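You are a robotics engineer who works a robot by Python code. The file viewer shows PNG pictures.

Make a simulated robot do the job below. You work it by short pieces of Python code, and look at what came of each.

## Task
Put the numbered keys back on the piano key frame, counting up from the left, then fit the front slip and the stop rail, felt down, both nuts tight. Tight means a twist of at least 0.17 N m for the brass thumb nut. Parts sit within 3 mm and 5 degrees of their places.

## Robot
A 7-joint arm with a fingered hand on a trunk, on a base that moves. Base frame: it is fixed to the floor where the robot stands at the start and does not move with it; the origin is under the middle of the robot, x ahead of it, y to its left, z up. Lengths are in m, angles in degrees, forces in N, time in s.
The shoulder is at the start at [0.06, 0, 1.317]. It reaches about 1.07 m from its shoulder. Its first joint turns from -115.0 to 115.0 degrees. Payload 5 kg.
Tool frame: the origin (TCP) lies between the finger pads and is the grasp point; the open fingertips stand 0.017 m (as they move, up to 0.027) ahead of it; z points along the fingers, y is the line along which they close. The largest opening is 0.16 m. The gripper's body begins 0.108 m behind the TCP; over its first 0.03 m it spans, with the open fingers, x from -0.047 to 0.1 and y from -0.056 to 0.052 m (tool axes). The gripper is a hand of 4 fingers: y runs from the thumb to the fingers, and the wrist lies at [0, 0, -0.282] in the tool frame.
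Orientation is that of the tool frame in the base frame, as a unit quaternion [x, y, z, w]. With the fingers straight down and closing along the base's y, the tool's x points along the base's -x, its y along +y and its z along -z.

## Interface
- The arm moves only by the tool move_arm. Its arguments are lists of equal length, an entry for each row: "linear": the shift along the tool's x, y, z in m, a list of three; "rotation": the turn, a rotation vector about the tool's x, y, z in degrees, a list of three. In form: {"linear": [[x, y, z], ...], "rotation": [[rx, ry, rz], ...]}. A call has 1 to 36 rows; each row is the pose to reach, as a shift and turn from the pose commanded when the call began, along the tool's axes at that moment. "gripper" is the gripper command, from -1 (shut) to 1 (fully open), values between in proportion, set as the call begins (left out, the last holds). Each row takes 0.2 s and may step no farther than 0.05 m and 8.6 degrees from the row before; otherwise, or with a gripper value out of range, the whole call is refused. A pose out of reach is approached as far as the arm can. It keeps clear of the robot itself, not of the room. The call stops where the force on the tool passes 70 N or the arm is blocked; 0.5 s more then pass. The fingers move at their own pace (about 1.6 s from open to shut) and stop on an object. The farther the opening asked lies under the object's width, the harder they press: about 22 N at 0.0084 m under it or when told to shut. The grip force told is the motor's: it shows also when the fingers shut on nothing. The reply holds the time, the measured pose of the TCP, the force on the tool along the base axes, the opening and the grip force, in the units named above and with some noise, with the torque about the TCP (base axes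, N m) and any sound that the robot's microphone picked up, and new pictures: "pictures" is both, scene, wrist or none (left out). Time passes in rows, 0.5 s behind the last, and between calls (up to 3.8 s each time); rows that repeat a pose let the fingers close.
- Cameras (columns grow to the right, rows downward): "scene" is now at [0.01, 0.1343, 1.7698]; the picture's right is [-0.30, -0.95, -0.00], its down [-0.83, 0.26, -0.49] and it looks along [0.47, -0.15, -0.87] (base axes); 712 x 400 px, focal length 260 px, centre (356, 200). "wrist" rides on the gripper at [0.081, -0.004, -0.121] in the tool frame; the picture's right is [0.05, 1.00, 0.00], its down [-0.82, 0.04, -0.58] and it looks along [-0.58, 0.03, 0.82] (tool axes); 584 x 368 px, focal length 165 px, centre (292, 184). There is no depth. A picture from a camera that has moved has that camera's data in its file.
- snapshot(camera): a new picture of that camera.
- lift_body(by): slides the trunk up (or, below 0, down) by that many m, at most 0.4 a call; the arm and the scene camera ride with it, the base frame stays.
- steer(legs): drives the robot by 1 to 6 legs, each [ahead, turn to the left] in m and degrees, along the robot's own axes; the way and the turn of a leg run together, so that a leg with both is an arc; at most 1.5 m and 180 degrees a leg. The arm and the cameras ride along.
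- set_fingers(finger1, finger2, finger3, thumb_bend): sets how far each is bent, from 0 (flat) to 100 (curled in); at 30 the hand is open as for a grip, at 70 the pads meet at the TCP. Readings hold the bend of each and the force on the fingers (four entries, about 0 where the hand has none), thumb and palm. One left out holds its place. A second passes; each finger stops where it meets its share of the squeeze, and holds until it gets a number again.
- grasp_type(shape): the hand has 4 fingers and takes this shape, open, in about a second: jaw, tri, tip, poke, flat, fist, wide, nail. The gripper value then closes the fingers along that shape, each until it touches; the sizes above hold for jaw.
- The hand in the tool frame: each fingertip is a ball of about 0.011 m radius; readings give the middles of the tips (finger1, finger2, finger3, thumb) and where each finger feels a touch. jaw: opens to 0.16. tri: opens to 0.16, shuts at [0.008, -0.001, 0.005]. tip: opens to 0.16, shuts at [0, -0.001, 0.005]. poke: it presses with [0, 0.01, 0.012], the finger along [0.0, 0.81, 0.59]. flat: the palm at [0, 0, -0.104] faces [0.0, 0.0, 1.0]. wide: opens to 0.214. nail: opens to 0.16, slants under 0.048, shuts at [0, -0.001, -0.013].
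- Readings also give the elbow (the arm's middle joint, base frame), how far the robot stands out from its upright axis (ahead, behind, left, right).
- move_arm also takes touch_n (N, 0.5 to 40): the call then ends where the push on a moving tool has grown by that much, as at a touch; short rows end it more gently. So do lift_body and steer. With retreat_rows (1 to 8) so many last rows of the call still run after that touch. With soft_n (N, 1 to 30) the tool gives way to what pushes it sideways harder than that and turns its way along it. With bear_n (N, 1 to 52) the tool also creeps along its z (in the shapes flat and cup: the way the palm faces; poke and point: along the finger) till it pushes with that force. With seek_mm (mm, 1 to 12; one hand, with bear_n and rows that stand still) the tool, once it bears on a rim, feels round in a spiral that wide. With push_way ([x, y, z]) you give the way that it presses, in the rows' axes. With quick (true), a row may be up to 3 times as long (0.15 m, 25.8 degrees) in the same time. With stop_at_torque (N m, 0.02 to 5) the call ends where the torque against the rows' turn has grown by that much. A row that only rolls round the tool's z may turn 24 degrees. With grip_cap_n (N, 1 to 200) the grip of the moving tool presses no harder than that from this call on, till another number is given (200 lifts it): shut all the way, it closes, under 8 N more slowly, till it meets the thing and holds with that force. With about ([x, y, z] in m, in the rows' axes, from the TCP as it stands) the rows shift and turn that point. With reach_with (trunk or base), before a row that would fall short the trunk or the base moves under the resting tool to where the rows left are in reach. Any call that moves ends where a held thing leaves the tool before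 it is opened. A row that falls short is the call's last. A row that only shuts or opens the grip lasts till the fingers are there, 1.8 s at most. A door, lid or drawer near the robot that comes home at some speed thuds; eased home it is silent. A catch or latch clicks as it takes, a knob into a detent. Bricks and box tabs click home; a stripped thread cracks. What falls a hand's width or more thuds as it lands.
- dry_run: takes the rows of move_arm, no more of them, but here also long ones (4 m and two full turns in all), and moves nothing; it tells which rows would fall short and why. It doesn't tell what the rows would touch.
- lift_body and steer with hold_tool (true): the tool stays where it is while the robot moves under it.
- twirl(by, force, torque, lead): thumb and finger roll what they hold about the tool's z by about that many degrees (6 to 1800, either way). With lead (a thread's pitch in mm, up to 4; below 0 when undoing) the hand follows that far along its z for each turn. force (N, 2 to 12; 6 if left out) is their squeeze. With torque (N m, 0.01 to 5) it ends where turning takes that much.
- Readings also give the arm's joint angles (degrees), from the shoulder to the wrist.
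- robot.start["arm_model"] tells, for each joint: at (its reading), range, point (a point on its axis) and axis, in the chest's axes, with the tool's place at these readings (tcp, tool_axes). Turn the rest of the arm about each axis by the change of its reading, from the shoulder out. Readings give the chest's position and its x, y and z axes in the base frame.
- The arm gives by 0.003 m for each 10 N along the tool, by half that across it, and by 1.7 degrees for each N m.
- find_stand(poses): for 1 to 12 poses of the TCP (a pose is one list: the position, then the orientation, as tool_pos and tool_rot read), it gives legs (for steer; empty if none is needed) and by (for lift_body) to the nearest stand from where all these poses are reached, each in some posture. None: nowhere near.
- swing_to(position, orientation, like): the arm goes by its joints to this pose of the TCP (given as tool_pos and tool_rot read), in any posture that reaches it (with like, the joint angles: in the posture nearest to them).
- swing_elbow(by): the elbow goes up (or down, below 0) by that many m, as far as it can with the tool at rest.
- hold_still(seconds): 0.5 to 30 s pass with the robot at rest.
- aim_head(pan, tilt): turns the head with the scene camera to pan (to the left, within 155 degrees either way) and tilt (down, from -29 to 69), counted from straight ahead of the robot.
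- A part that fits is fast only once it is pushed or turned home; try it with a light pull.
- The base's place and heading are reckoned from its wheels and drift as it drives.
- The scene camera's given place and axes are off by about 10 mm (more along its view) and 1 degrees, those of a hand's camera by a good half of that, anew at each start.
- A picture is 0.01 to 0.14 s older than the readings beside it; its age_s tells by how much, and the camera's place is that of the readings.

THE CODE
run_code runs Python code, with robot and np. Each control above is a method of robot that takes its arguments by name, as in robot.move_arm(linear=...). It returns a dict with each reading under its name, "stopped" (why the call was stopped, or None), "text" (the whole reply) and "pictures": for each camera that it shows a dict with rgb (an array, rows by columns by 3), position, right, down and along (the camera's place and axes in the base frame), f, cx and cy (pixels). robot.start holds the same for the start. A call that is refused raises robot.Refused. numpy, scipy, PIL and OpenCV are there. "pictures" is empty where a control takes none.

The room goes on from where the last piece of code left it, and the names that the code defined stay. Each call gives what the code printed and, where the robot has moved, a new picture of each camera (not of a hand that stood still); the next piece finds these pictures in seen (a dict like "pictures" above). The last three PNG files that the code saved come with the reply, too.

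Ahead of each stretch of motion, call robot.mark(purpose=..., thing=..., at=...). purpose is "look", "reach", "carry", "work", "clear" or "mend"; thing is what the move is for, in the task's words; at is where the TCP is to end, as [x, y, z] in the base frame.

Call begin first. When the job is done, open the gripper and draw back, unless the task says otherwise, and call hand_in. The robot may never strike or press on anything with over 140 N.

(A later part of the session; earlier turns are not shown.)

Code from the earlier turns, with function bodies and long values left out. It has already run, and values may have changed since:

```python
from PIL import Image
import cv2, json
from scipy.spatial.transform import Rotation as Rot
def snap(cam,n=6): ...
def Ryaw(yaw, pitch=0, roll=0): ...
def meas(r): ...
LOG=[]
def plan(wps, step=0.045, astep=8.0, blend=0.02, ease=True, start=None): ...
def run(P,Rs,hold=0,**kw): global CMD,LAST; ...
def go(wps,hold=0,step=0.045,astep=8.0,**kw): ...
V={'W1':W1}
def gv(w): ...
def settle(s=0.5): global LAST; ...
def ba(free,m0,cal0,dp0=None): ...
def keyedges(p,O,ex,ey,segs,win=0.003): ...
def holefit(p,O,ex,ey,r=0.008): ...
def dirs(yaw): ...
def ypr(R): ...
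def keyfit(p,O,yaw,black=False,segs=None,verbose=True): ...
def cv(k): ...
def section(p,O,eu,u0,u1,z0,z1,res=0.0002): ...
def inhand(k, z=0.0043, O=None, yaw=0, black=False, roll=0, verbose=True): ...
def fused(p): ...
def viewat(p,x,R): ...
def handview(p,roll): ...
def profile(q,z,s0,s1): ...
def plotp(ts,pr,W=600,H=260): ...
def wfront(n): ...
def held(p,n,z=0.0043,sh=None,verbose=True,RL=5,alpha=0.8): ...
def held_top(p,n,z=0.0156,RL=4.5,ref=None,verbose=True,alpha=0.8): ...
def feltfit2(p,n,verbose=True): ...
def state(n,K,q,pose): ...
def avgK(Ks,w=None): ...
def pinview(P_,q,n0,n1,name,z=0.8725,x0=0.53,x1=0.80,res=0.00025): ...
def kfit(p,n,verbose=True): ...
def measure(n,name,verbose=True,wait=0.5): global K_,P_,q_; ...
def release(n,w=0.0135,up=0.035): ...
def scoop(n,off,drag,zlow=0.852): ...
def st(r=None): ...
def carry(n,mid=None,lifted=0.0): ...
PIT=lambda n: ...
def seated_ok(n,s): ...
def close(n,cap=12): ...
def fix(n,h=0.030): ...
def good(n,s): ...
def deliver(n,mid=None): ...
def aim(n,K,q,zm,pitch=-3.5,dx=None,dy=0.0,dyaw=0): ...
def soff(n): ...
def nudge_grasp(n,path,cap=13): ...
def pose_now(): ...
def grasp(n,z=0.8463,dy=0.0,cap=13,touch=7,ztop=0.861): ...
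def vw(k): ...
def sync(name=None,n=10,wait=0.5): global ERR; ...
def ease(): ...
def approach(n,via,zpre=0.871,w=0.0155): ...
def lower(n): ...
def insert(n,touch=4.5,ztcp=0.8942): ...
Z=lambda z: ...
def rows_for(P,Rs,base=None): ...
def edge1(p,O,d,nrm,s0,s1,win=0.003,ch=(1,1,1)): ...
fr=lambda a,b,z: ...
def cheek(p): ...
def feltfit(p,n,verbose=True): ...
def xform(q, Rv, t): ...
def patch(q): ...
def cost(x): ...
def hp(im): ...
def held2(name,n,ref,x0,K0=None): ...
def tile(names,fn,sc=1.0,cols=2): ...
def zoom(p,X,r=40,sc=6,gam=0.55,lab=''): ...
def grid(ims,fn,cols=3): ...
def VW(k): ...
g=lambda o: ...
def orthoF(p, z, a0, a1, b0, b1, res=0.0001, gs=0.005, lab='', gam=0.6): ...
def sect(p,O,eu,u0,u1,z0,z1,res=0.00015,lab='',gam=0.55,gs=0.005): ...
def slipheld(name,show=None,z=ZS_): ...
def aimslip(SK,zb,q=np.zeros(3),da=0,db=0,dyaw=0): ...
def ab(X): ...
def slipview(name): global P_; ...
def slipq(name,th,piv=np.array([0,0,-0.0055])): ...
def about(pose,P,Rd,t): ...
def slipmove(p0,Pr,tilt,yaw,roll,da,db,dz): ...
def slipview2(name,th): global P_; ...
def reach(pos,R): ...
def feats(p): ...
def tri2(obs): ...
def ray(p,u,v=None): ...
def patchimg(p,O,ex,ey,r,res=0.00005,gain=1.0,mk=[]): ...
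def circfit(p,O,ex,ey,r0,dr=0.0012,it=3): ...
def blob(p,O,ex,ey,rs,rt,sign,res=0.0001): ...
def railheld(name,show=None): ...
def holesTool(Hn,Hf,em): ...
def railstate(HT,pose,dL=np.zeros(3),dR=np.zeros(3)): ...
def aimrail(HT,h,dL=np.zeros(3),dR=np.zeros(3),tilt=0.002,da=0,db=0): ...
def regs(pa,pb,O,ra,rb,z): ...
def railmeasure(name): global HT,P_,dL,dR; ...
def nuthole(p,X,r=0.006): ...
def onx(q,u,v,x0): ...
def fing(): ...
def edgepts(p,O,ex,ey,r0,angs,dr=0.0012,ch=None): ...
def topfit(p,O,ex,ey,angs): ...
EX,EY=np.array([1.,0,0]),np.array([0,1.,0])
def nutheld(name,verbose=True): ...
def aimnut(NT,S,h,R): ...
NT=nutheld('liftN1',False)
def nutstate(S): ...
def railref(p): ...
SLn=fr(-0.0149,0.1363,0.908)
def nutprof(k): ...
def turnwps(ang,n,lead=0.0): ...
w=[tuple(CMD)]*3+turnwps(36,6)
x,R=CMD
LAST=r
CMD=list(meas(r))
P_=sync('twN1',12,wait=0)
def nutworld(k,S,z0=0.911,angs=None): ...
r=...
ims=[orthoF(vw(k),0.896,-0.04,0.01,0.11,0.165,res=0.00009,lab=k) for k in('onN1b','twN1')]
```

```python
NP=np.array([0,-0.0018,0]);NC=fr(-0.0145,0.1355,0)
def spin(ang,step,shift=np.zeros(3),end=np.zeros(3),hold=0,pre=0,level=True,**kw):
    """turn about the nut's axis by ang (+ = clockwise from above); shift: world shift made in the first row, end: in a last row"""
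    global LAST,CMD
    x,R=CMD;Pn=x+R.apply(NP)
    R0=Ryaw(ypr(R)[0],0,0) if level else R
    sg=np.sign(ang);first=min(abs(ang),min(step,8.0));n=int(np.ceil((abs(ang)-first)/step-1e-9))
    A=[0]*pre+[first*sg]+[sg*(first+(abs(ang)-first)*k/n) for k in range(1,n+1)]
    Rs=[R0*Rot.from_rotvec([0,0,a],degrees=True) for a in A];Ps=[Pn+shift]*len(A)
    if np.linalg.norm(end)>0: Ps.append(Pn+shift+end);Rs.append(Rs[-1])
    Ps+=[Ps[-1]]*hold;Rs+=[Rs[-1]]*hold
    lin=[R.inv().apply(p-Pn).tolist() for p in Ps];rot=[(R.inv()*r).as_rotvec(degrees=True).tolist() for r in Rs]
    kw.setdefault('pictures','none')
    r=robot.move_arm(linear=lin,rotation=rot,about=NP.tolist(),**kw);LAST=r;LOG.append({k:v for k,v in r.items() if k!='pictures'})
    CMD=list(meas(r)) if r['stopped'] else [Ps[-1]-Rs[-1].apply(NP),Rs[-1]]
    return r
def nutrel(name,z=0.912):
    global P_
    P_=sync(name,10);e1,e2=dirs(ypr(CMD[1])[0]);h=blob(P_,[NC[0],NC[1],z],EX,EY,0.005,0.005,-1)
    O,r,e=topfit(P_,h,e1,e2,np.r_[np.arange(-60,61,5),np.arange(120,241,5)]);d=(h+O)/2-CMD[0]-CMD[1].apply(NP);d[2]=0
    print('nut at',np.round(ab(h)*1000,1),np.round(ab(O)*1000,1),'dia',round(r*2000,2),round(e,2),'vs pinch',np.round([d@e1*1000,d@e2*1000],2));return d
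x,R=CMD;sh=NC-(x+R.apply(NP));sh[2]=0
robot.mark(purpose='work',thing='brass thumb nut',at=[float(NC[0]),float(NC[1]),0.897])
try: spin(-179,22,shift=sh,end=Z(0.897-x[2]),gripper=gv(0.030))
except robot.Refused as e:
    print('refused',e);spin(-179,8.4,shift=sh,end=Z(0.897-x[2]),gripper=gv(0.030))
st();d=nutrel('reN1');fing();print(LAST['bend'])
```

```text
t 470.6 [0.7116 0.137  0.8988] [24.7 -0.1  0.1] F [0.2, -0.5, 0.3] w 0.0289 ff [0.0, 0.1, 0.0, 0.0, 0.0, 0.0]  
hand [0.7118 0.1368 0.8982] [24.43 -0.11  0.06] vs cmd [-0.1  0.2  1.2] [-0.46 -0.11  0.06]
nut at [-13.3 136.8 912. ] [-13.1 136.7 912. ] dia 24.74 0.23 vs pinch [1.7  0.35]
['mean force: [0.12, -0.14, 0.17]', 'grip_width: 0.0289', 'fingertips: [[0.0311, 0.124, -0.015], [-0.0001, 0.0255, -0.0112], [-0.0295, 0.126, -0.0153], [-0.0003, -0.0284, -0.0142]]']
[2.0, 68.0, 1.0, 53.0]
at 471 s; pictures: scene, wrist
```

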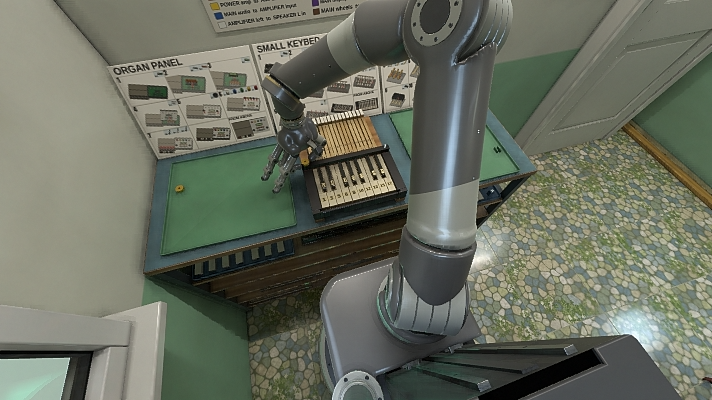

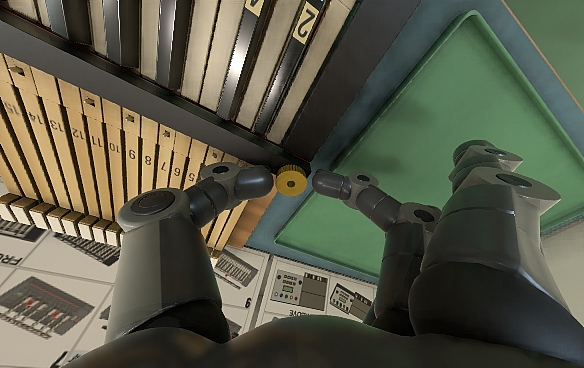

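```python
x,R=CMD;R=Ryaw(ypr(R)[0],0,0)
go([(x+d*0.7+Z(0.8968-x[2]),R)],hold=3,gripper=gv(0.008),grip_cap_n=14);st();fing()
def tq(): print('torque',LAST['wrist_torque'],'bend',LAST['bend'])
tq()
if min(LAST['finger forces'][1],LAST['finger forces'][4])>7:
    spin(150,6,stop_at_torque=0.22);st();tq();fing()
    P_=sync('tN1a',10);st();tq()
    Image.fromarray(cv2.resize(g(V['tN1a']['f32'][140:220,230:360]),None,fx=10,fy=10,interpolation=cv2.INTER_CUBIC)).save('a.png')
```

```text
t 472.3 [0.7095 0.1373 0.8979] [24.5 -0.1  0.1] F [-0.5, 0.5, -0.6] w 0.0163 ff [0.1, 11.7, 0.0, 0.1, 11.5, 0.0]  mean force: [0.34, -0.09, 0.13] touch: [-, [0.0002, 0.0091, -0.0115], -, [-0.0001, -0.0131, -0.0138]]
['mean force: [0.34, -0.09, 0.13]', 'grip_width: 0.0163', 'fingertips: [[0.03, 0.1126, -0.0051], [0.0, 0.017, -0.012], [-0.0298, 0.1067, -0.0015], [0.0, -0.0226, -0.0142]]', 'touch: [-, [0.0002, 0.0091, -0.0115], -, [-0.0001, -0.0131, -0.0138]]']
torque [-0.02, -0.02, -0.02] bend [11.0, 72.0, 15.0, 55.0]
t 477.7 [0.7141 0.1346 0.8962] [-125.7   -0.2    0.2] F [-0.6, 3.2, 0.2] w 0.0156 ff [0.0, 12.5, 0.1, 0.0, 13.7, 0.0]  touch: [-, [-0.0001, 0.0094, -0.0124], -, [-0.001, -0.013, -0.0145]]
torque [-0.03, -0.03, 0.03] bend [27.0, 72.0, 27.0, 55.0]
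['grip_width: 0.0156', 'fingertips: [[0.0303, 0.0937, 0.0048], [0.0, 0.017, -0.012], [-0.0304, 0.0945, 0.0041], [0.0, -0.0226, -0.0142]]', 'touch: [-, [-0.0001, 0.0094, -0.0124], -, [-0.001, -0.013, -0.0145]]']
hand [0.714  0.1344 0.896 ] [-125.61   -0.27    0.07] vs cmd [-1.  -0.4 -0.8] [-0.04 -0.27  0.07]
t 478.2 [0.7141 0.1345 0.8963] [-125.6   -0.3   -0. ] F [0.8, 2.6, -0.2] w 0.0156 ff [0.1, 12.5, 0.0, 0.0, 13.7, 0.0]  mean force: [0.16, 2.22, 0.23] touch: [-, [0.0003, 0.009, -0.0121], -, [0.0001, -0.0125, -0.0141]]
torque [0.0, 0.0, 0.03] bend [27.0, 72.0, 27.0, 55.0]
at 478 s; pictures: scene, wrist, a.png
```

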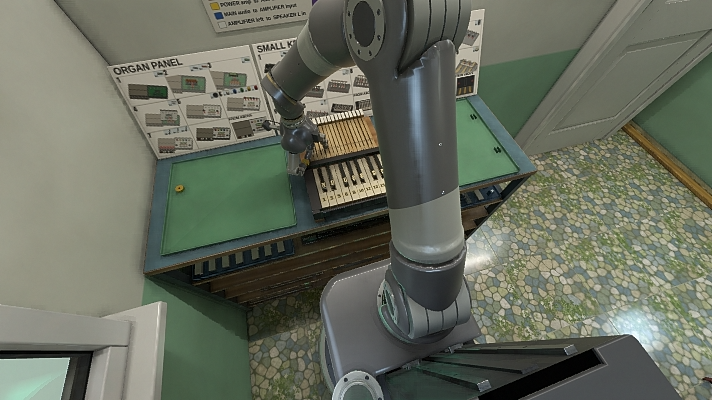

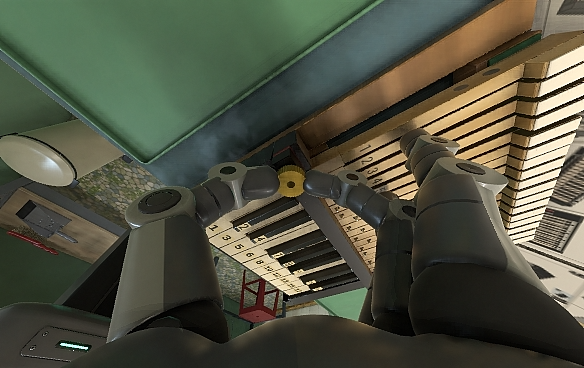

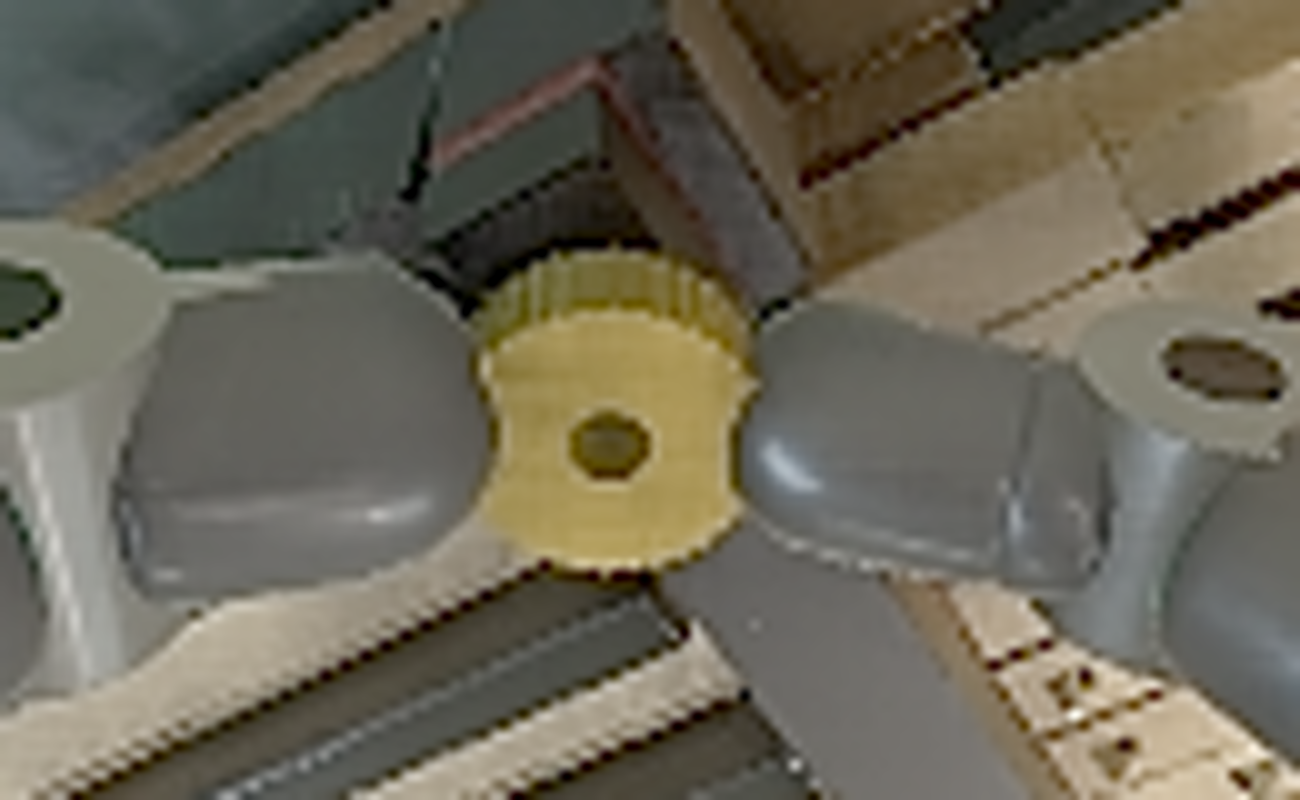

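```python
def stroke(i,y0,y1,zt,ztop,T=0.22,cap=14,step=7.0):
    x,R=CMD;sh=NC-(x+R.apply(NP));sh[2]=zt+0.0003-x[2]
    spin(-(y0-ypr(R)[0]),22,shift=sh,pre=1,gripper=gv(0.030));st()
    d=nutrel('re%s'%i,ztop)
    if np.linalg.norm(d)>0.004: print('CHECK');return None
    x,R=CMD;R=Ryaw(ypr(R)[0],0,0);e1,e2=dirs(ypr(R)[0]);d=d-e1*0.0006
    go([(x+d*0.8+Z(zt-x[2]),R)],hold=2,gripper=gv(0.008),grip_cap_n=cap);st()
    if min(LAST['finger forces'][1],LAST['finger forces'][4])<7: print('CHECK');return None
    r=spin(ypr(R)[0]-y1,step,stop_at_torque=T);st();tq();print([l for l in r['text'].split('\n') if l.startswith(('sound','heard'))])
    return bool(r['stopped'])
for i in range(3):
    res=stroke('N1_%d'%i,35,-130,0.8967,0.9116-0.0004*i)
    if res is None or res: break
P_=sync('tN1b',10);st();tq();fing()
Image.fromarray(cv2.resize(g(V['tN1b']['f32'][140:220,230:360]),None,fx=10,fy=10,interpolation=cv2.INTER_CUBIC)).save('a.png')
```

```text
t 480.4 [0.7126 0.1377 0.8981] [35.4  0.   0.3] F [-0.3, 0.4, 0.0] w 0.0304 ff [0.0, 0.0, 0.0, 0.1, 0.1, 0.0]  
hand [0.7124 0.1351 0.8972] [35.08  0.01  0.21] vs cmd [ 0.7 -1.4  0.2] [0.08 0.01 0.21]
nut at [-13.9 136.  911.6] [-13.9 136.  911.6] dia 24.77 0.15 vs pinch [0.94 1.59]
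t 481.9 [0.712  0.1367 0.8964] [35.2 -0.3 -0.1] F [1.3, -1.0, 0.5] w 0.0194 ff [0.1, 9.6, 0.0, 0.1, 10.1, 0.1]  mean force: [0.45, -0.92, 0.29] touch: [-, [0.0009, 0.0105, -0.0125], -, [0.0002, -0.0139, -0.014]]
t 487.2 [0.7132 0.1331 0.8963] [-130.1    0.5   -0. ] F [-2.2, -2.6, 0.6] w 0.0169 ff [0.1, 11.0, 0.0, 0.1, 11.2, 0.1]  touch: [-, [0.0024, 0.0092, -0.0115], -, [-0.0013, -0.0134, -0.0143]]
torque [0.0, -0.06, 0.04] bend [18.0, 72.0, 27.0, 55.0]
[]
t 490.5 [0.7113 0.1379 0.8978] [35.3 -0.2 -0.1] F [-0.1, 0.0, -0.2] w 0.0304 ff [0.0, 0.0, 0.1, 0.1, 0.0, 0.0]  
hand [0.7123 0.1379 0.8968] [34.98 -0.32 -0.07] vs cmd [ 0.7  1.5 -0.2] [-0.02 -0.32 -0.07]
nut at [-13.2 136.7 911.2] [-13.2 136.7 911.2] dia 24.89 0.23 vs pinch [ 0.38 -0.56]
t 492.0 [0.7121 0.1389 0.8963] [35.   0.4 -0. ] F [0.0, 0.4, 0.1] w 0.0185 ff [0.0, 9.9, 0.0, 0.1, 9.5, 0.1]  mean force: [0.08, -0.03, 0.07] touch: [-, [-0.0003, 0.0092, -0.0132], -, [0.0001, -0.0131, -0.0144]]
t 497.3 [0.7131 0.1351 0.8958] [-129.9   -0.2    0.1] F [-4.1, -2.1, -0.2] w 0.0163 ff [0.0, 11.0, 0.0, 0.1, 12.3, 0.0]  touch: [-, [0.0005, 0.0089, -0.012], -, [-0.0005, -0.0133, -0.0145]]
torque [0.06, -0.06, 0.02] bend [26.0, 72.0, 27.0, 55.0]
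[]
t 499.6 [0.7109 0.1377 0.8965] [35.4  0.1  0. ] F [-0.9, 0.3, 0.2] w 0.0305 ff [0.1, 0.0, 0.1, 0.1, 0.1, 0.0]  
hand [0.7118 0.1352 0.8962] [35.18  0.11  0.02] vs cmd [ 0.1 -1.3 -0.8] [0.18 0.11 0.02]
nut at [-14.2 136.  910.8] [-14.1 136.  910.8] dia 24.62 0.18 vs pinch [1.22 1.36]
t 501.2 [0.7109 0.139  0.8972] [35.2  0.1  0. ] F [-0.2, -0.2, -0.7] w 0.0203 ff [0.1, 2.4, 0.0, 0.0, 3.1, 0.0]  mean force: [0.11, -0.57, 0.08] touch: [-, [-0.0021, 0.0091, -0.0118], -, [0.0015, -0.0148, -0.0128]]
CHECK
hand [0.7116 0.1367 0.8968] [35.23  0.06 -0.03] vs cmd [0.  0.4 0.1] [ 0.05  0.06 -0.03]
t 501.7 [0.7113 0.1382 0.8966] [35.3  0.  -0.1] F [0.2, -2.4, 1.4] w 0.0187 ff [0.1, 10.2, 0.0, 0.0, 11.6, 0.0]  mean force: [-0.01, -1.04, -0.17] touch: [-, [-0.0024, 0.0082, -0.0125], -, [0.0016, -0.0138, -0.0144]]
torque [0.01, 0.01, 0.02] bend [13.0, 72.0, 15.0, 54.0]
['mean force: [-0.01, -1.04, -0.17]', 'grip_width: 0.0187', 'fingertips: [[0.03, 0.1123, -0.0056], [0.0, 0.0172, -0.013], [-0.0294, 0.1099, -0.003], [0.0006, -0.0239, -0.0146]]', 'touch: [-, [-0.0024, 0.0082, -0.0125], -, [0.0016, -0.0138, -0.0144]]']
at 502 s; pictures: scene, wrist, a.png
```

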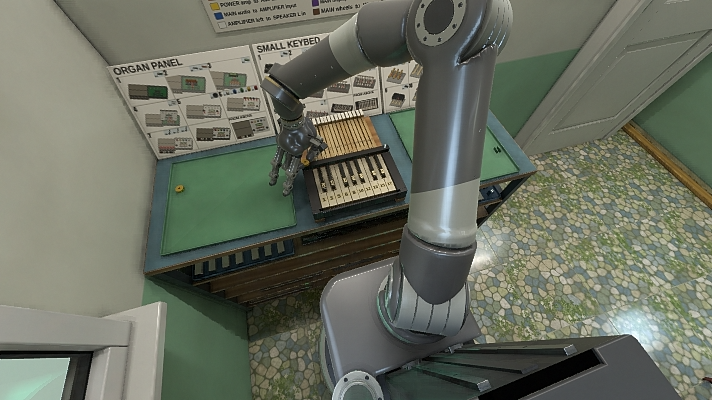

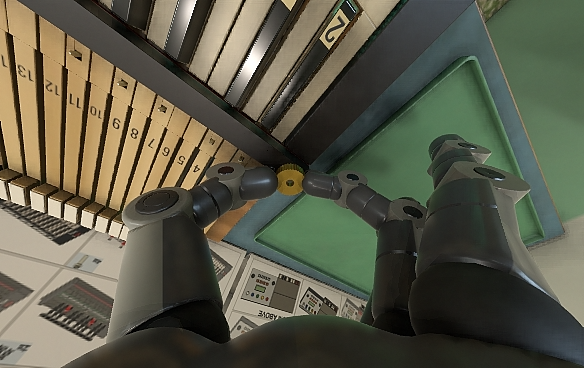

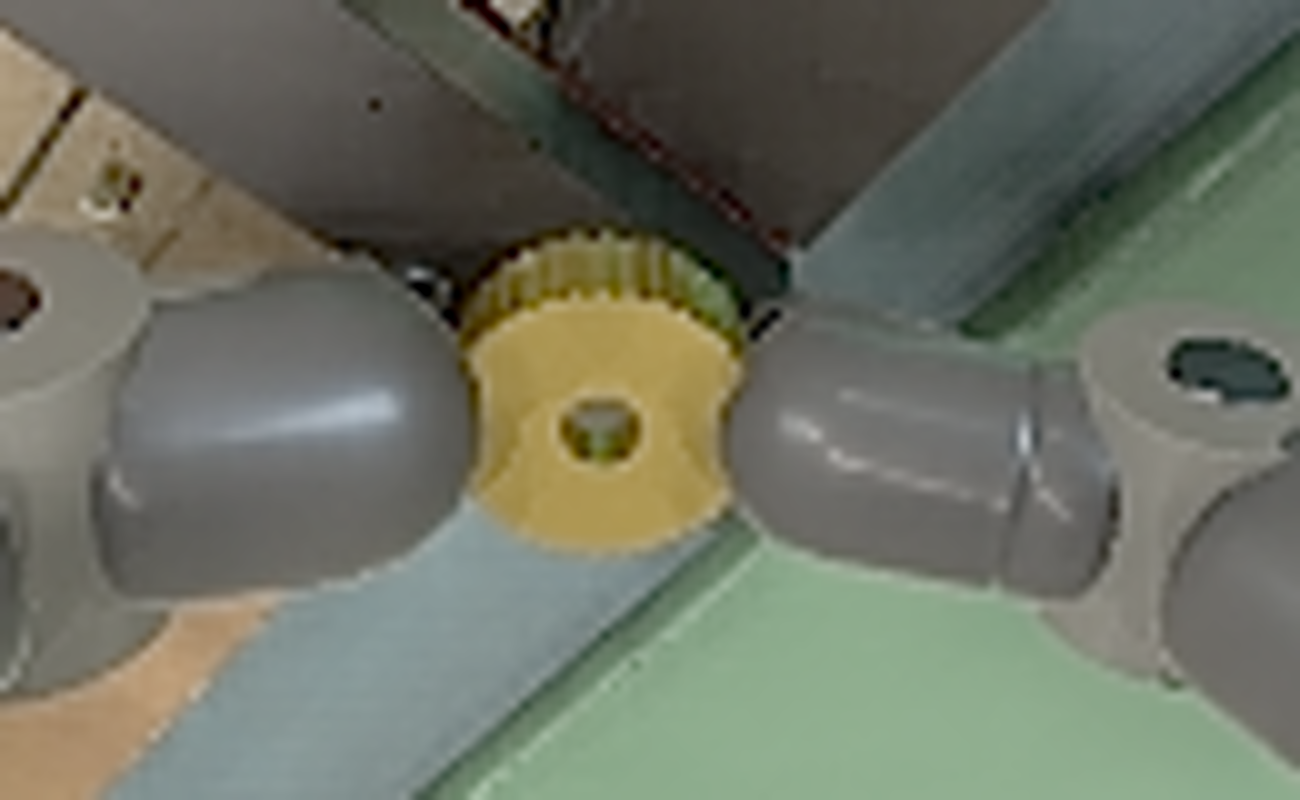

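```python
def stroke(i,y0,y1,zt,ztop,T=0.22,cap=14,step=7.0):
    x,R=CMD;sh=NC-(x+R.apply(NP));sh[2]=zt+0.0003-x[2]
    spin(-(y0-ypr(R)[0]),22,shift=sh,pre=1,gripper=gv(0.029));st()
    d=nutrel('re%s'%i,ztop)
    if np.linalg.norm(d)>0.004: print('CHECK');return None
    x,R=CMD;R=Ryaw(ypr(R)[0],0,0);e1,e2=dirs(ypr(R)[0]);d=d-e1*0.0006
    go([(x+d*0.8+Z(zt-x[2]),R)],hold=2,gripper=gv(0.008),grip_cap_n=cap)
    if min(LAST['finger forces'][1],LAST['finger forces'][4])<7: settle()
    st()
    if min(LAST['finger forces'][1],LAST['finger forces'][4])<7: print('CHECK');return None
    r=spin(ypr(R)[0]-y1,step,stop_at_torque=T);st();tq();print([l for l in r['text'].split('\n') if l.startswith(('sound','heard'))])
    return bool(r['stopped'])
r=spin(165,7,stop_at_torque=0.22);st();tq();res=bool(r['stopped'])
i=3
while res is False and i<5:
    res=stroke('N1_%d'%i,35,-130,0.8965,0.9116-0.0004*i);i+=1
print(LAST['text'])
P_=sync('tN1c',10);st();tq();fing()
Image.fromarray(cv2.resize(g(V['tN1c']['f32'][140:220,230:360]),None,fx=10,fy=10,interpolation=cv2.INTER_CUBIC)).save('a.png')
```

```text
t 506.9 [0.7135 0.1352 0.8983] [-130.3   -0.2   -0.2] F [0.2, -0.7, 0.4] w 0.0174 ff [0.1, 11.0, 0.1, 0.1, 9.9, 0.0]  touch: [-, [-0.0008, 0.0099, -0.0118], -, [0.0022, -0.0127, -0.0125]]
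torque [0.01, 0.0, 0.02] bend [24.0, 72.0, 24.0, 55.0]
t 510.1 [0.7103 0.1372 0.8981] [35.2 -0.   0.1] F [0.1, 0.2, 0.1] w 0.0292 ff [0.1, 0.0, 0.0, 0.0, 0.0, 0.0]  
hand [0.7112 0.1378 0.8982] [34.93  0.06  0.12] vs cmd [-0.5  1.3  1.4] [-0.07  0.06  0.12]
nut at [-14.3 136.7 910.4] [-14.4 136.6 910.4] dia 24.62 0.26 vs pinch [ 0.46 -0.51]
t 511.7 [0.7106 0.1358 0.8974] [34.8  0.1  0. ] F [0.7, -0.5, 1.2] w 0.0209 ff [0.0, 9.1, 0.0, 0.1, 10.1, 0.0]  mean force: [0.34, -0.13, 0.13] touch: [-, [0.0, 0.0106, -0.0136], -, [-0.0018, -0.0126, -0.0135]]
t 516.9 [0.7132 0.1352 0.8957] [-130.4   -0.     0.1] F [-1.9, 2.9, 2.5] w 0.0179 ff [0.0, 11.9, 0.0, 0.1, 14.3, 0.1]  touch: [-, [0.001, 0.0106, -0.0133], -, [-0.0011, -0.0119, -0.0143]]
torque [-0.06, -0.01, 0.01] bend [27.0, 72.0, 27.0, 56.0]
[]
t 520.2 [0.7127 0.1363 0.8963] [35.4 -0.1 -0.1] F [-0.1, -0.2, -0.3] w 0.0289 ff [0.0, 0.0, 0.0, 0.1, 0.0, 0.0]  
hand [0.7127 0.1359 0.8961] [34.97  0.01 -0.12] vs cmd [ 1.  -0.5 -0.7] [-0.03  0.01 -0.12]
nut at [-12.4 137.2 910. ] [-13.1 136.8 910. ] dia 24.71 0.18 vs pinch [1.76 1.19]
t 522.3 [0.7118 0.1384 0.8971] [35.  -0.  -0.3] F [0.4, -0.7, 0.5] w 0.0166 ff [0.1, 10.8, 0.0, 0.0, 12.4, 0.1]  mean force: [0.25, -0.81, 0.36] touch: [-, [-0.0013, 0.0094, -0.0112], -, [0.0014, -0.0125, -0.0133]]
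t 527.5 [0.7143 0.1345 0.895 ] [-130.1    0.1   -0.3] F [0.6, -2.0, 1.7] w 0.0169 ff [0.1, 13.2, 0.0, 0.1, 12.3, 0.0]  touch: [-, [-0.0013, 0.0101, -0.0135], -, [0.0013, -0.013, -0.0129]]
torque [0.04, 0.02, 0.04] bend [27.0, 72.0, 27.0, 55.0]
[]
time_s: 527.5
tool_pos: [0.7143, 0.1345, 0.895]
tool_rot: [0.907, 0.422, 0.0, -0.003]
contact_force: [0.6, -2.0, 1.7]
wrist_torque: [0.04, 0.02, 0.04]
grip_width: 0.0169
gripper_force: 14.0
shape: nail
bend: [27.0, 72.0, 27.0, 55.0]
finger forces: [0.1, 13.2, 0.0, 0.1, 12.3, 0.0]
fingertips: [[0.0301, 0.0936, 0.0047], [-0.0005, 0.0175, -0.013], [-0.0305, 0.0943, 0.0052], [-0.0002, -0.0228, -0.0151]]
touch: [-, [-0.0013, 0.0101, -0.0135], -, [0.0013, -0.013, -0.0129]]
joint angles: [2.9, 28.3, 22.0, 108.4, -28.1, 53.6, 52.3]
elbow: [0.4344, 0.0033, 1.4258]
joints allow a turn about the tool's z of: [230.0, -250.0]
trunk travel left (down, up): [-0.71, 0.28]
robot x, y, heading: [0.1582, 0.0002, -0.2]
stands out: [0.664, 0.302, 0.345, 0.345]
chest position: [0.1578, 0.0004, 1.101]
chest axes: [[1.0, -0.001, -0.0001], [0.001, 1.0, 0.0], [0.0001, 0.0, 1.0]]
head pan, tilt: [-17.5, 60.6]
hand [0.7142 0.1346 0.8961] [-129.94    0.19   -0.17] vs cmd [-1.2  0.  -0.4] [ 0.06  0.19 -0.17]
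t 528.0 [0.7144 0.1345 0.895 ] [-129.9    0.2   -0.2] F [-0.2, -1.3, 1.2] w 0.0169 ff [0.0, 13.0, 0.1, 0.0, 12.4, 0.0]  mean force: [0.12, -1.23, 0.46] touch: [-, [-0.0008, 0.0092, -0.0127], -, [0.0003, -0.0128, -0.0128]]
torque [0.02, 0.02, 0.02] bend [27.0, 72.0, 27.0, 55.0]
['mean force: [0.12, -1.23, 0.46]', 'grip_width: 0.0169', 'fingertips: [[0.0301, 0.0936, 0.0047], [-0.0005, 0.0175, -0.013], [-0.0305, 0.0943, 0.0052], [-0.0002, -0.0228, -0.0151]]', 'touch: [-, [-0.0008, 0.0092, -0.0127], -, [0.0003, -0.0128, -0.0128]]']
at 528 s; pictures: scene, wrist, a.png
```

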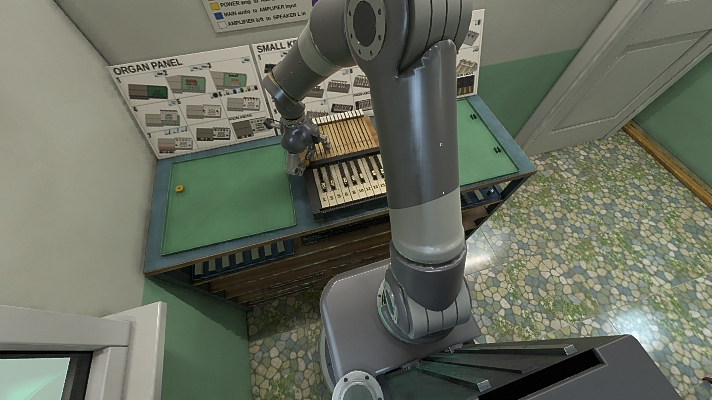

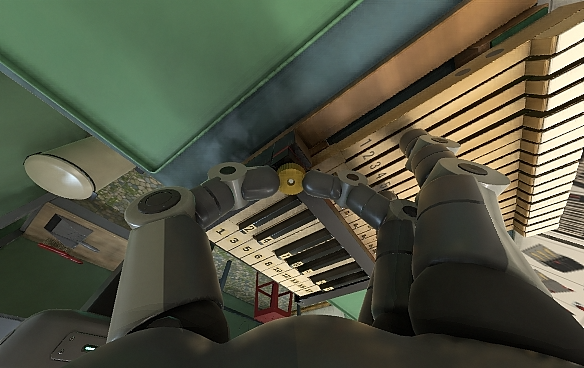

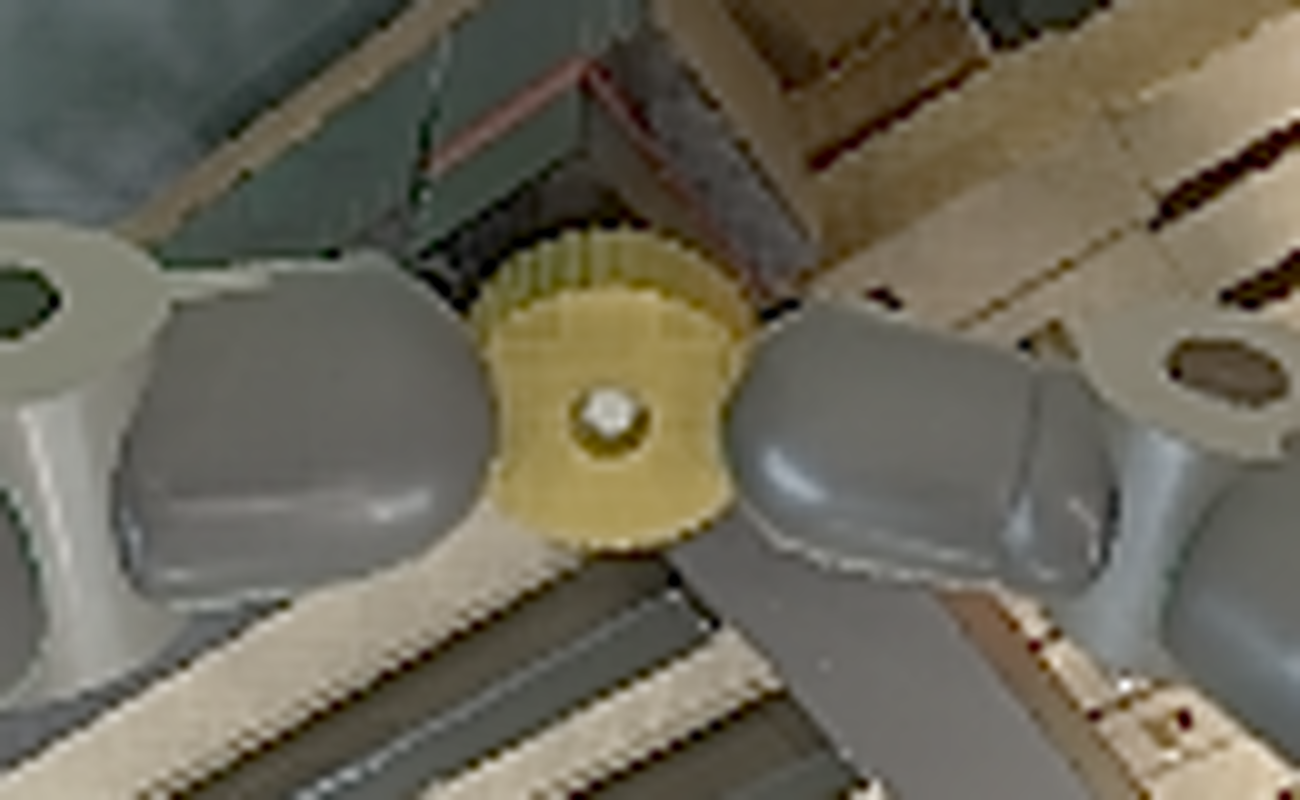

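```python
res=False;i=5
while res is False and i<8:
    res=stroke('N1_%d'%i,35,-130,0.8960,0.9088,step=6.5);i+=1
print(LAST['text'])
P_=sync('tN1d',10);st();tq();fing()
Image.fromarray(cv2.resize(g(V['tN1d']['f32'][140:220,230:360]),None,fx=10,fy=10,interpolation=cv2.INTER_CUBIC)).save('a.png')
```

```text
t 530.4 [0.7116 0.1356 0.8969] [35.2 -0.2 -0.2] F [0.2, -0.5, -0.1] w 0.0301 ff [0.0, 0.0, 0.1, 0.1, 0.0, 0.1]  
hand [0.7115 0.1363 0.8961] [34.95 -0.1  -0.06] vs cmd [-0.2 -0.2 -0.2] [-0.05 -0.1  -0.06]
nut at [-12.6 137.4 908.8] [-13.3 136.9 908.8] dia 25.07 0.13 vs pinch [2.46 0.54]
t 531.9 [0.7132 0.1371 0.8955] [34.9 -0.2 -0.1] F [1.5, -2.4, 0.1] w 0.02 ff [0.0, 9.1, 0.1, 0.1, 11.4, 0.1]  mean force: [0.69, -1.43, 0.06] touch: [-, [0.0013, 0.0108, -0.0128], -, [0.0012, -0.0131, -0.0142]]
t 537.5 [0.7126 0.1363 0.8963] [-129.9    0.1    0. ] F [-3.8, 2.0, 0.2] w 0.0176 ff [0.1, 8.4, 0.0, 0.0, 12.2, 0.1]  touch: [-, [0.0006, 0.0094, -0.012], -, [-0.0003, -0.0116, -0.0134]]
torque [-0.04, -0.03, 0.0] bend [26.0, 72.0, 23.0, 56.0]
[]
t 539.9 [0.7117 0.1369 0.898 ] [35.2 -0.1 -0.1] F [-0.1, 0.3, 0.0] w 0.0285 ff [0.0, 0.0, 0.0, 0.1, 0.0, 0.1]  
hand [0.7123 0.1371 0.898 ] [34.98 -0.06 -0.08] vs cmd [0.7 0.6 1.7] [-0.02 -0.06 -0.08]
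nut at [-12.6 138.2 908.8] [-13.6 137.5 908.8] dia 24.83 0.22 vs pinch [1.61 0.93]
t 541.4 [0.7115 0.1367 0.8941] [34.9  0.  -0.1] F [0.6, -3.8, -0.6] w 0.0198 ff [0.1, 9.5, 0.0, 0.0, 12.8, 0.0]  mean force: [1.64, -2.82, 0.42] touch: [-, [0.0008, 0.0109, -0.0133], -, [0.0009, -0.0128, -0.015]]
t 547.0 [0.7128 0.1343 0.8945] [-129.9   -0.3   -0.1] F [-2.2, 0.3, 0.4] w 0.0186 ff [0.0, 10.4, 0.0, 0.0, 12.7, 0.0]  touch: [-, [-0.0017, 0.0104, -0.013], -, [0.0016, -0.0131, -0.0143]]
torque [-0.06, -0.02, 0.03] bend [26.0, 71.0, 27.0, 55.0]
[]
t 549.5 [0.71   0.1363 0.8945] [35.4  0.3 -0.1] F [0.3, -0.7, 0.1] w 0.0289 ff [0.1, 0.0, 0.0, 0.1, 0.0, 0.0]  
hand [0.7106 0.1355 0.8948] [34.93  0.21 -0.14] vs cmd [-1.1 -1.  -1.5] [-0.07  0.21 -0.14]
nut at [-13.2 137.6 908.8] [-14.1 136.6 908.8] dia 24.58 0.18 vs pinch [3.07 0.97]
t 551.0 [0.7108 0.1384 0.8973] [34.8  0.3 -0.2] F [0.8, -3.3, 0.1] w 0.0196 ff [0.1, 8.3, 0.0, 0.0, 11.2, 0.0]  mean force: [0.52, -2.27, 0.02] touch: [-, [0.002, 0.01, -0.0127], -, [-0.0021, -0.0132, -0.0119]]
t 558.3 [0.7128 0.1364 0.8984] [-118.6    0.3   -0.1] F [-1.9, -0.9, 3.4] w 0.0175 ff [0.0, 10.8, 0.1, 0.0, 12.5, 0.0] STOP stopped in row 25: the torque grew by the amount asked; the  touch: [-, [-0.0021, 0.0113, -0.0063], -, [0.0021, -0.0123, -0.0067]]
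torque [0.01, -0.03, 0.09] bend [27.0, 72.0, 27.0, 56.0]
[]
time_s: 558.3
tool_pos: [0.7128, 0.1364, 0.8984]
tool_rot: [0.86, 0.511, 0.002, -0.002]
contact_force: [-1.9, -0.9, 3.4]
wrist_torque: [0.01, -0.03, 0.09]
grip_width: 0.0175
gripper_force: 13.3
shape: nail
bend: [27.0, 72.0, 27.0, 56.0]
finger forces: [0.0, 10.8, 0.1, 0.0, 12.5, 0.0]
fingertips: [[0.03, 0.0938, 0.0048], [-0.0007, 0.0185, -0.0119], [-0.0303, 0.0934, 0.0042], [-0.0008, -0.0214, -0.0148]]
touch: [-, [-0.0021, 0.0113, -0.0063], -, [0.0021, -0.0123, -0.0067]]
joint angles: [5.6, 28.4, 25.4, 108.5, -30.3, 54.2, 42.4]
elbow: [0.4334, -0.0047, 1.4239]
joints allow a turn about the tool's z of: [240.0, -230.0]
trunk travel left (down, up): [-0.709, 0.281]
robot x, y, heading: [0.1583, 0.0002, -0.2]
stands out: [0.669, 0.302, 0.345, 0.345]
chest position: [0.158, 0.0001, 1.1008]
chest axes: [[1.0, -0.001, 0.0002], [0.001, 1.0, -0.0001], [-0.0002, 0.0001, 1.0]]
head pan, tilt: [-17.5, 60.6]
stopped in row 25: the torque grew by the amount asked; the commanded pose is now the measured one
hand [0.7137 0.1359 0.8991] [-118.61    0.32   -0.06] vs cmd [ 0.9 -0.5  0.7] [-0.05  0.01  0.02]
t 558.8 [0.7128 0.1363 0.8984] [-118.6    0.3   -0.1] F [-2.3, -0.5, 3.8] w 0.0172 ff [0.1, 10.7, 0.0, 0.0, 12.4, 0.1]  mean force: [-2.16, -0.35, 3.33] touch: [-, [-0.0017, 0.0116, -0.0073], -, [0.0021, -0.0132, -0.0067]]
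torque [0.01, -0.01, 0.13] bend [27.0, 72.0, 27.0, 56.0]
['mean force: [-2.16, -0.35, 3.33]', 'grip_width: 0.0172', 'fingertips: [[0.03, 0.0938, 0.0048], [-0.0007, 0.0185, -0.0119], [-0.0303, 0.0934, 0.0042], [-0.0008, -0.0214, -0.0148]]', 'touch: [-, [-0.0017, 0.0116, -0.0073], -, [0.0021, -0.0132, -0.0067]]']
at 559 s; pictures: scene, wrist, a.png
```

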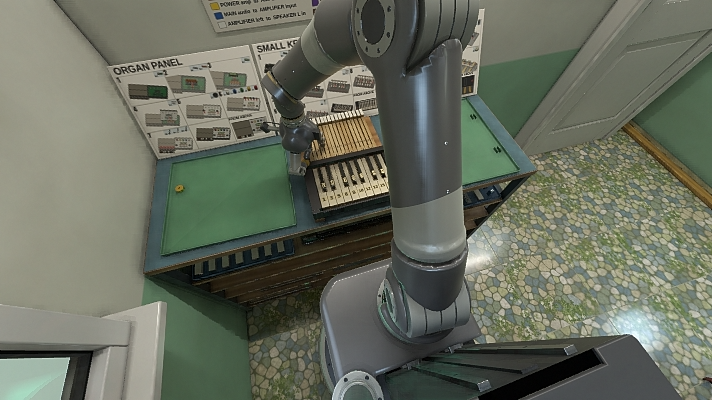

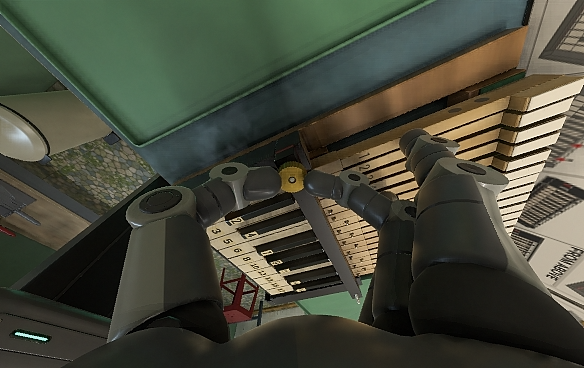

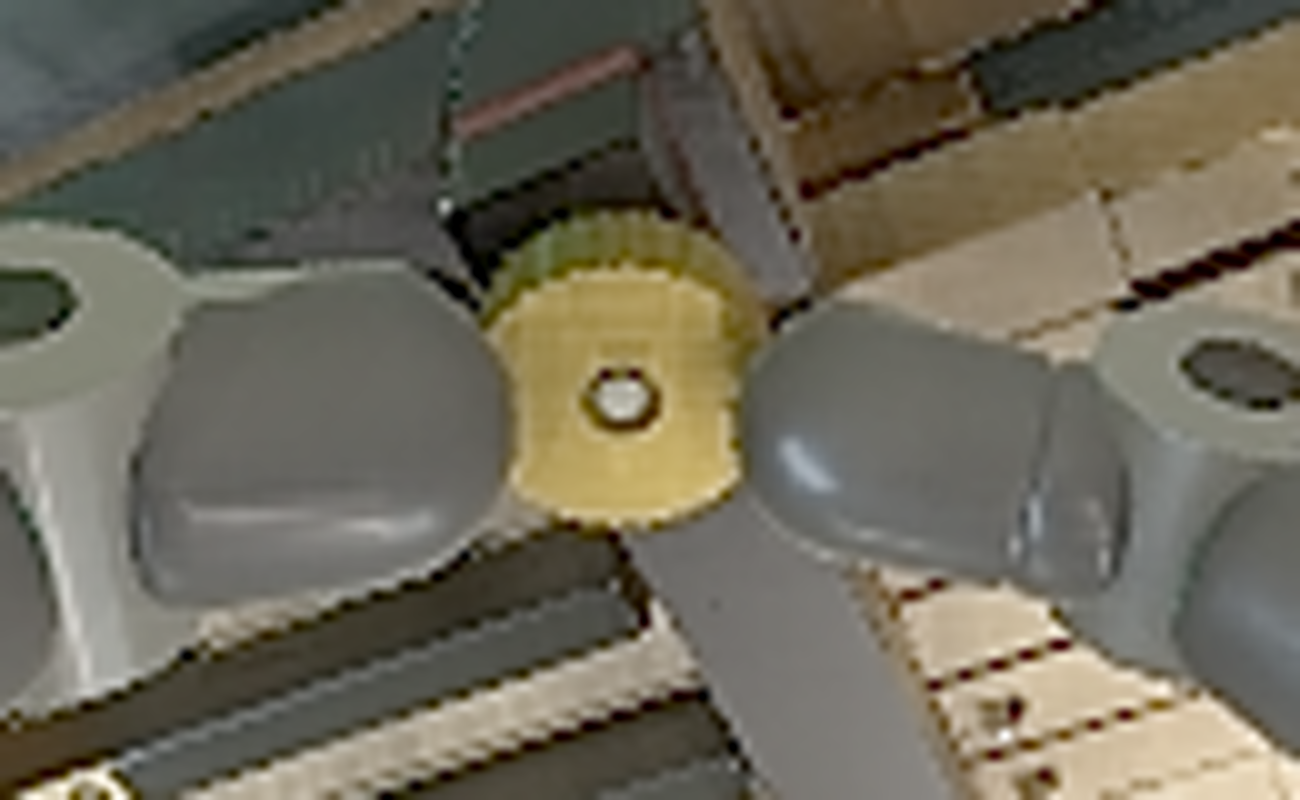

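```python
def finalgrip(name,y0,zt,ztop,roll=2.5,cap=20):
    x,R=CMD;NPz=np.array([0,-0.0018,-0.013])
    R1=Ryaw(y0,0,roll);T=NC-R1.apply(NPz);T[2]=zt
    go([(x,R),(T+Z(0.004),R1,0.01),(T,R1,0.002)],astep=8.4,gripper=gv(0.030));st()
    global P_
    P_=sync(name,10);e1,e2=dirs(y0)
    O,r,e=topfit(P_,[NC[0],NC[1],ztop],e1,e2,np.r_[np.arange(-60,61,5),np.arange(120,241,5)]);d=O-CMD[0]-CMD[1].apply(NPz);d[2]=0
    print('nut at',np.round(ab(O)*1000,1),'dia',round(r*2000,2),round(e,2),'vs pinch',np.round([d@e1*1000,d@e2*1000],2))
    if np.linalg.norm(d)>0.0035 or e>0.5: return False
    x,R=CMD;d=d-e1*0.0006
    go([(x+d*0.7+Z((zt-x[2])*0.8),R1)],hold=3,gripper=-1,grip_cap_n=cap);st();fing();tq();return True
def torquemean(n=4):
    v=[]
    for _ in range(n): v.append(robot.snapshot(camera='wrist').get('wrist_torque'))
    return v
ok=finalgrip('fgN1',-68,0.8928,0.9078)
print(torquemean(3))
```

```text
t 561.3 [0.7157 0.1354 0.892 ] [-68.1   0.2   2.5] F [-0.8, 0.5, -0.3] w 0.0292 ff [0.1, 0.2, 0.1, 0.1, 0.0, 0.0]  
hand [0.7164 0.1352 0.8928] [-68.13   0.09   2.53] vs cmd [ 1.5 -0.7 -0. ] [-0.13  0.09  0.03]
nut at [-13.2 134.8 907.8] dia 25.08 0.18 vs pinch [-0.11 -0.26]
t 563.1 [0.7148 0.1364 0.8924] [-68.2   0.2   2.3] F [-0.8, 1.0, -0.5] w 0.0171 ff [0.1, 14.9, 0.0, 0.0, 14.4, 0.0]  mean force: [-0.24, 0.16, 0.27] touch: [-, [-0.001, 0.0095, -0.0117], -, [-0.0072, -0.0166, -0.0034]]
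['mean force: [-0.24, 0.16, 0.27]', 'grip_width: 0.0171', 'fingertips: [[0.0298, 0.1184, -0.0093], [-0.0009, 0.0164, -0.0118], [-0.03, 0.1165, -0.0082], [-0.0006, -0.0247, -0.014]]', 'touch: [-, [-0.001, 0.0095, -0.0117], -, [-0.0072, -0.0166, -0.0034]]']
torque [-0.09, 0.19, -0.04] bend [7.0, 72.0, 9.0, 54.0]
[None, None, None]
at 563 s; pictures: scene, wrist
```

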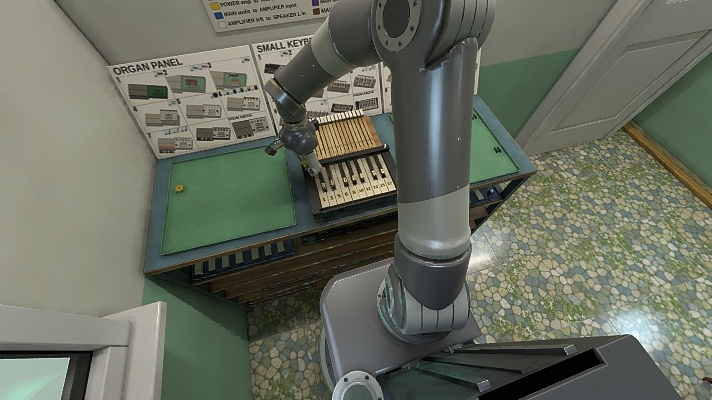

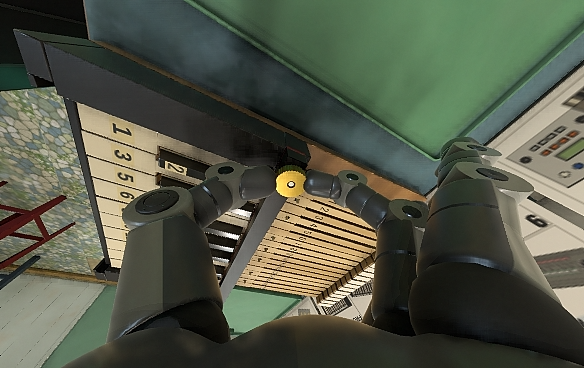

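```python
def vturn(ang,step,hold=0,**kw):
    x,R=CMD;Pn=x+R.apply([0,-0.0018,-0.013]);n=int(np.ceil(abs(ang)/step))
    w=[about((x,R),Pn,Rot.from_rotvec([0,0,-ang*k/n],degrees=True),np.zeros(3)) for k in range(1,n+1)]
    r=run([a for a,b in w],[b for a,b in w],hold=hold,**kw);st();tq();return r
r=vturn(14,2.5,hold=1,stop_at_torque=0.3);fing()
```

```text
t 565.4 [0.7153 0.1362 0.8923] [-81.4   0.1   2.5] F [-0.1, -0.1, -0.4] w 0.0152 ff [0.0, 21.3, 0.0, 0.0, 21.5, 0.0]  touch: [-, [-0.0009, 0.0104, -0.0118], -, [0.0009, -0.0148, -0.0135]]
torque [-0.02, -0.01, 0.29] bend [26.0, 72.0, 24.0, 55.0]
['grip_width: 0.0152', 'fingertips: [[0.0305, 0.0946, 0.0042], [-0.0009, 0.0164, -0.0118], [-0.0297, 0.0975, 0.0038], [0.0008, -0.022, -0.0141]]', 'touch: [-, [-0.0009, 0.0104, -0.0118], -, [0.0009, -0.0148, -0.0135]]']
at 565 s; pictures: scene, wrist
```

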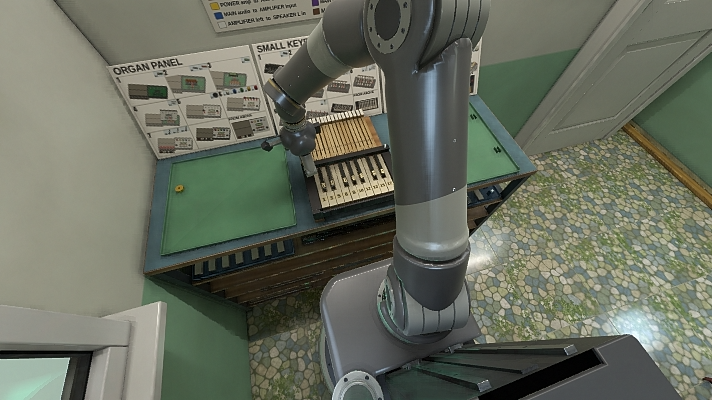

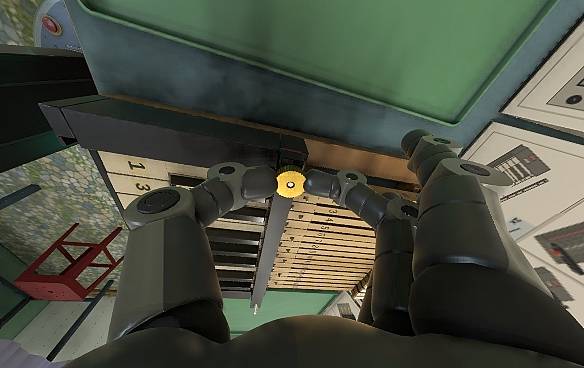

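```python
r=robot.hold_still(seconds=0.6);LAST=r;st();tq();fing();print([l for l in r['text'].split('\n') if 'sound' in l or 'heard' in l])
```

```text
t 566.0 [0.7153 0.1362 0.8923] [-81.4   0.1   2.5] F [-0.6, -0.2, 0.3] w 0.0152 ff [0.0, 21.3, 0.1, 0.0, 21.4, 0.1]  mean force: [-0.16, -0.7, -0.1] touch: [-, [-0.0021, 0.0099, -0.0114], -, [0.0005, -0.0136, -0.0134]]
torque [0.02, 0.01, 0.28] bend [26.0, 72.0, 24.0, 55.0]
['mean force: [-0.16, -0.7, -0.1]', 'grip_width: 0.0152', 'fingertips: [[0.0305, 0.0946, 0.0042], [-0.0009, 0.0164, -0.0118], [-0.0297, 0.0975, 0.0038], [0.0008, -0.022, -0.0141]]', 'touch: [-, [-0.0021, 0.0099, -0.0114], -, [0.0005, -0.0136, -0.0134]]']
[]
at 566 s; pictures: scene, wrist
```

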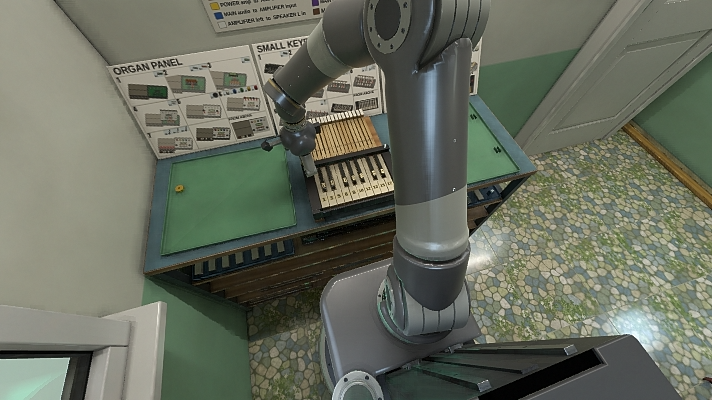

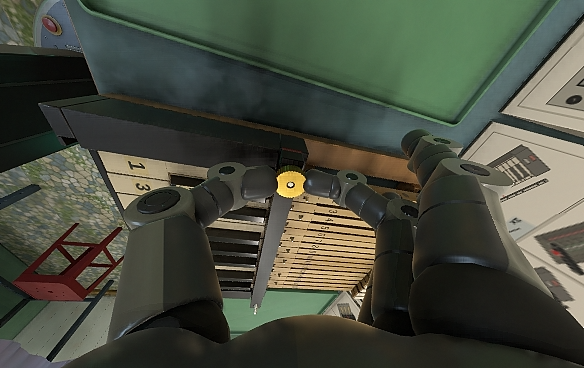

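```python
N2=np.array([0.7885,0.5534,0.837]);y2=96.5;R2=Ryaw(y2,0,0)
x,R=CMD;x=x.copy()
wp=[(x,R),(x+Z(0.012),R,0.006),(x+Z(0.04),Ryaw(-76,0,1.5),0.015),((0.73,0.30,0.95),Ryaw(-10,0,0)),((0.755,0.52,0.91),Ryaw(88,0,0)),((N2[0]-0.026,N2[1]-0.003,0.885),R2,0.02)]
P,Rs=plan(wp+[((N2[0]-0.025,N2[1],0.822),R2)],0.045,8.4);L,Rr=rows_for(P,Rs);t=robot.dry_run(linear=L,rotation=Rr)['text'];print(len(P),t)
print(reach((N2[0]-0.018,N2[1]+0.002,0.822),R2))
S=snap('scene',8)
for z in(0.0,0.1,0.2,0.3):
    pass
Image.fromarray(g(cv2.resize(S['f32'][180:340,230:500],None,fx=5,fy=5,interpolation=cv2.INTER_CUBIC))).save('c.png')
```

```text
27 every row is in reach
fingertips at the last pose, as now bent (base frame): [[0.671, 0.513, 0.817], [0.745, 0.552, 0.833], [0.661, 0.572, 0.817], [0.784, 0.557, 0.835]]
every row is in reach
at 566 s; pictures: scene, wrist, c.png
```

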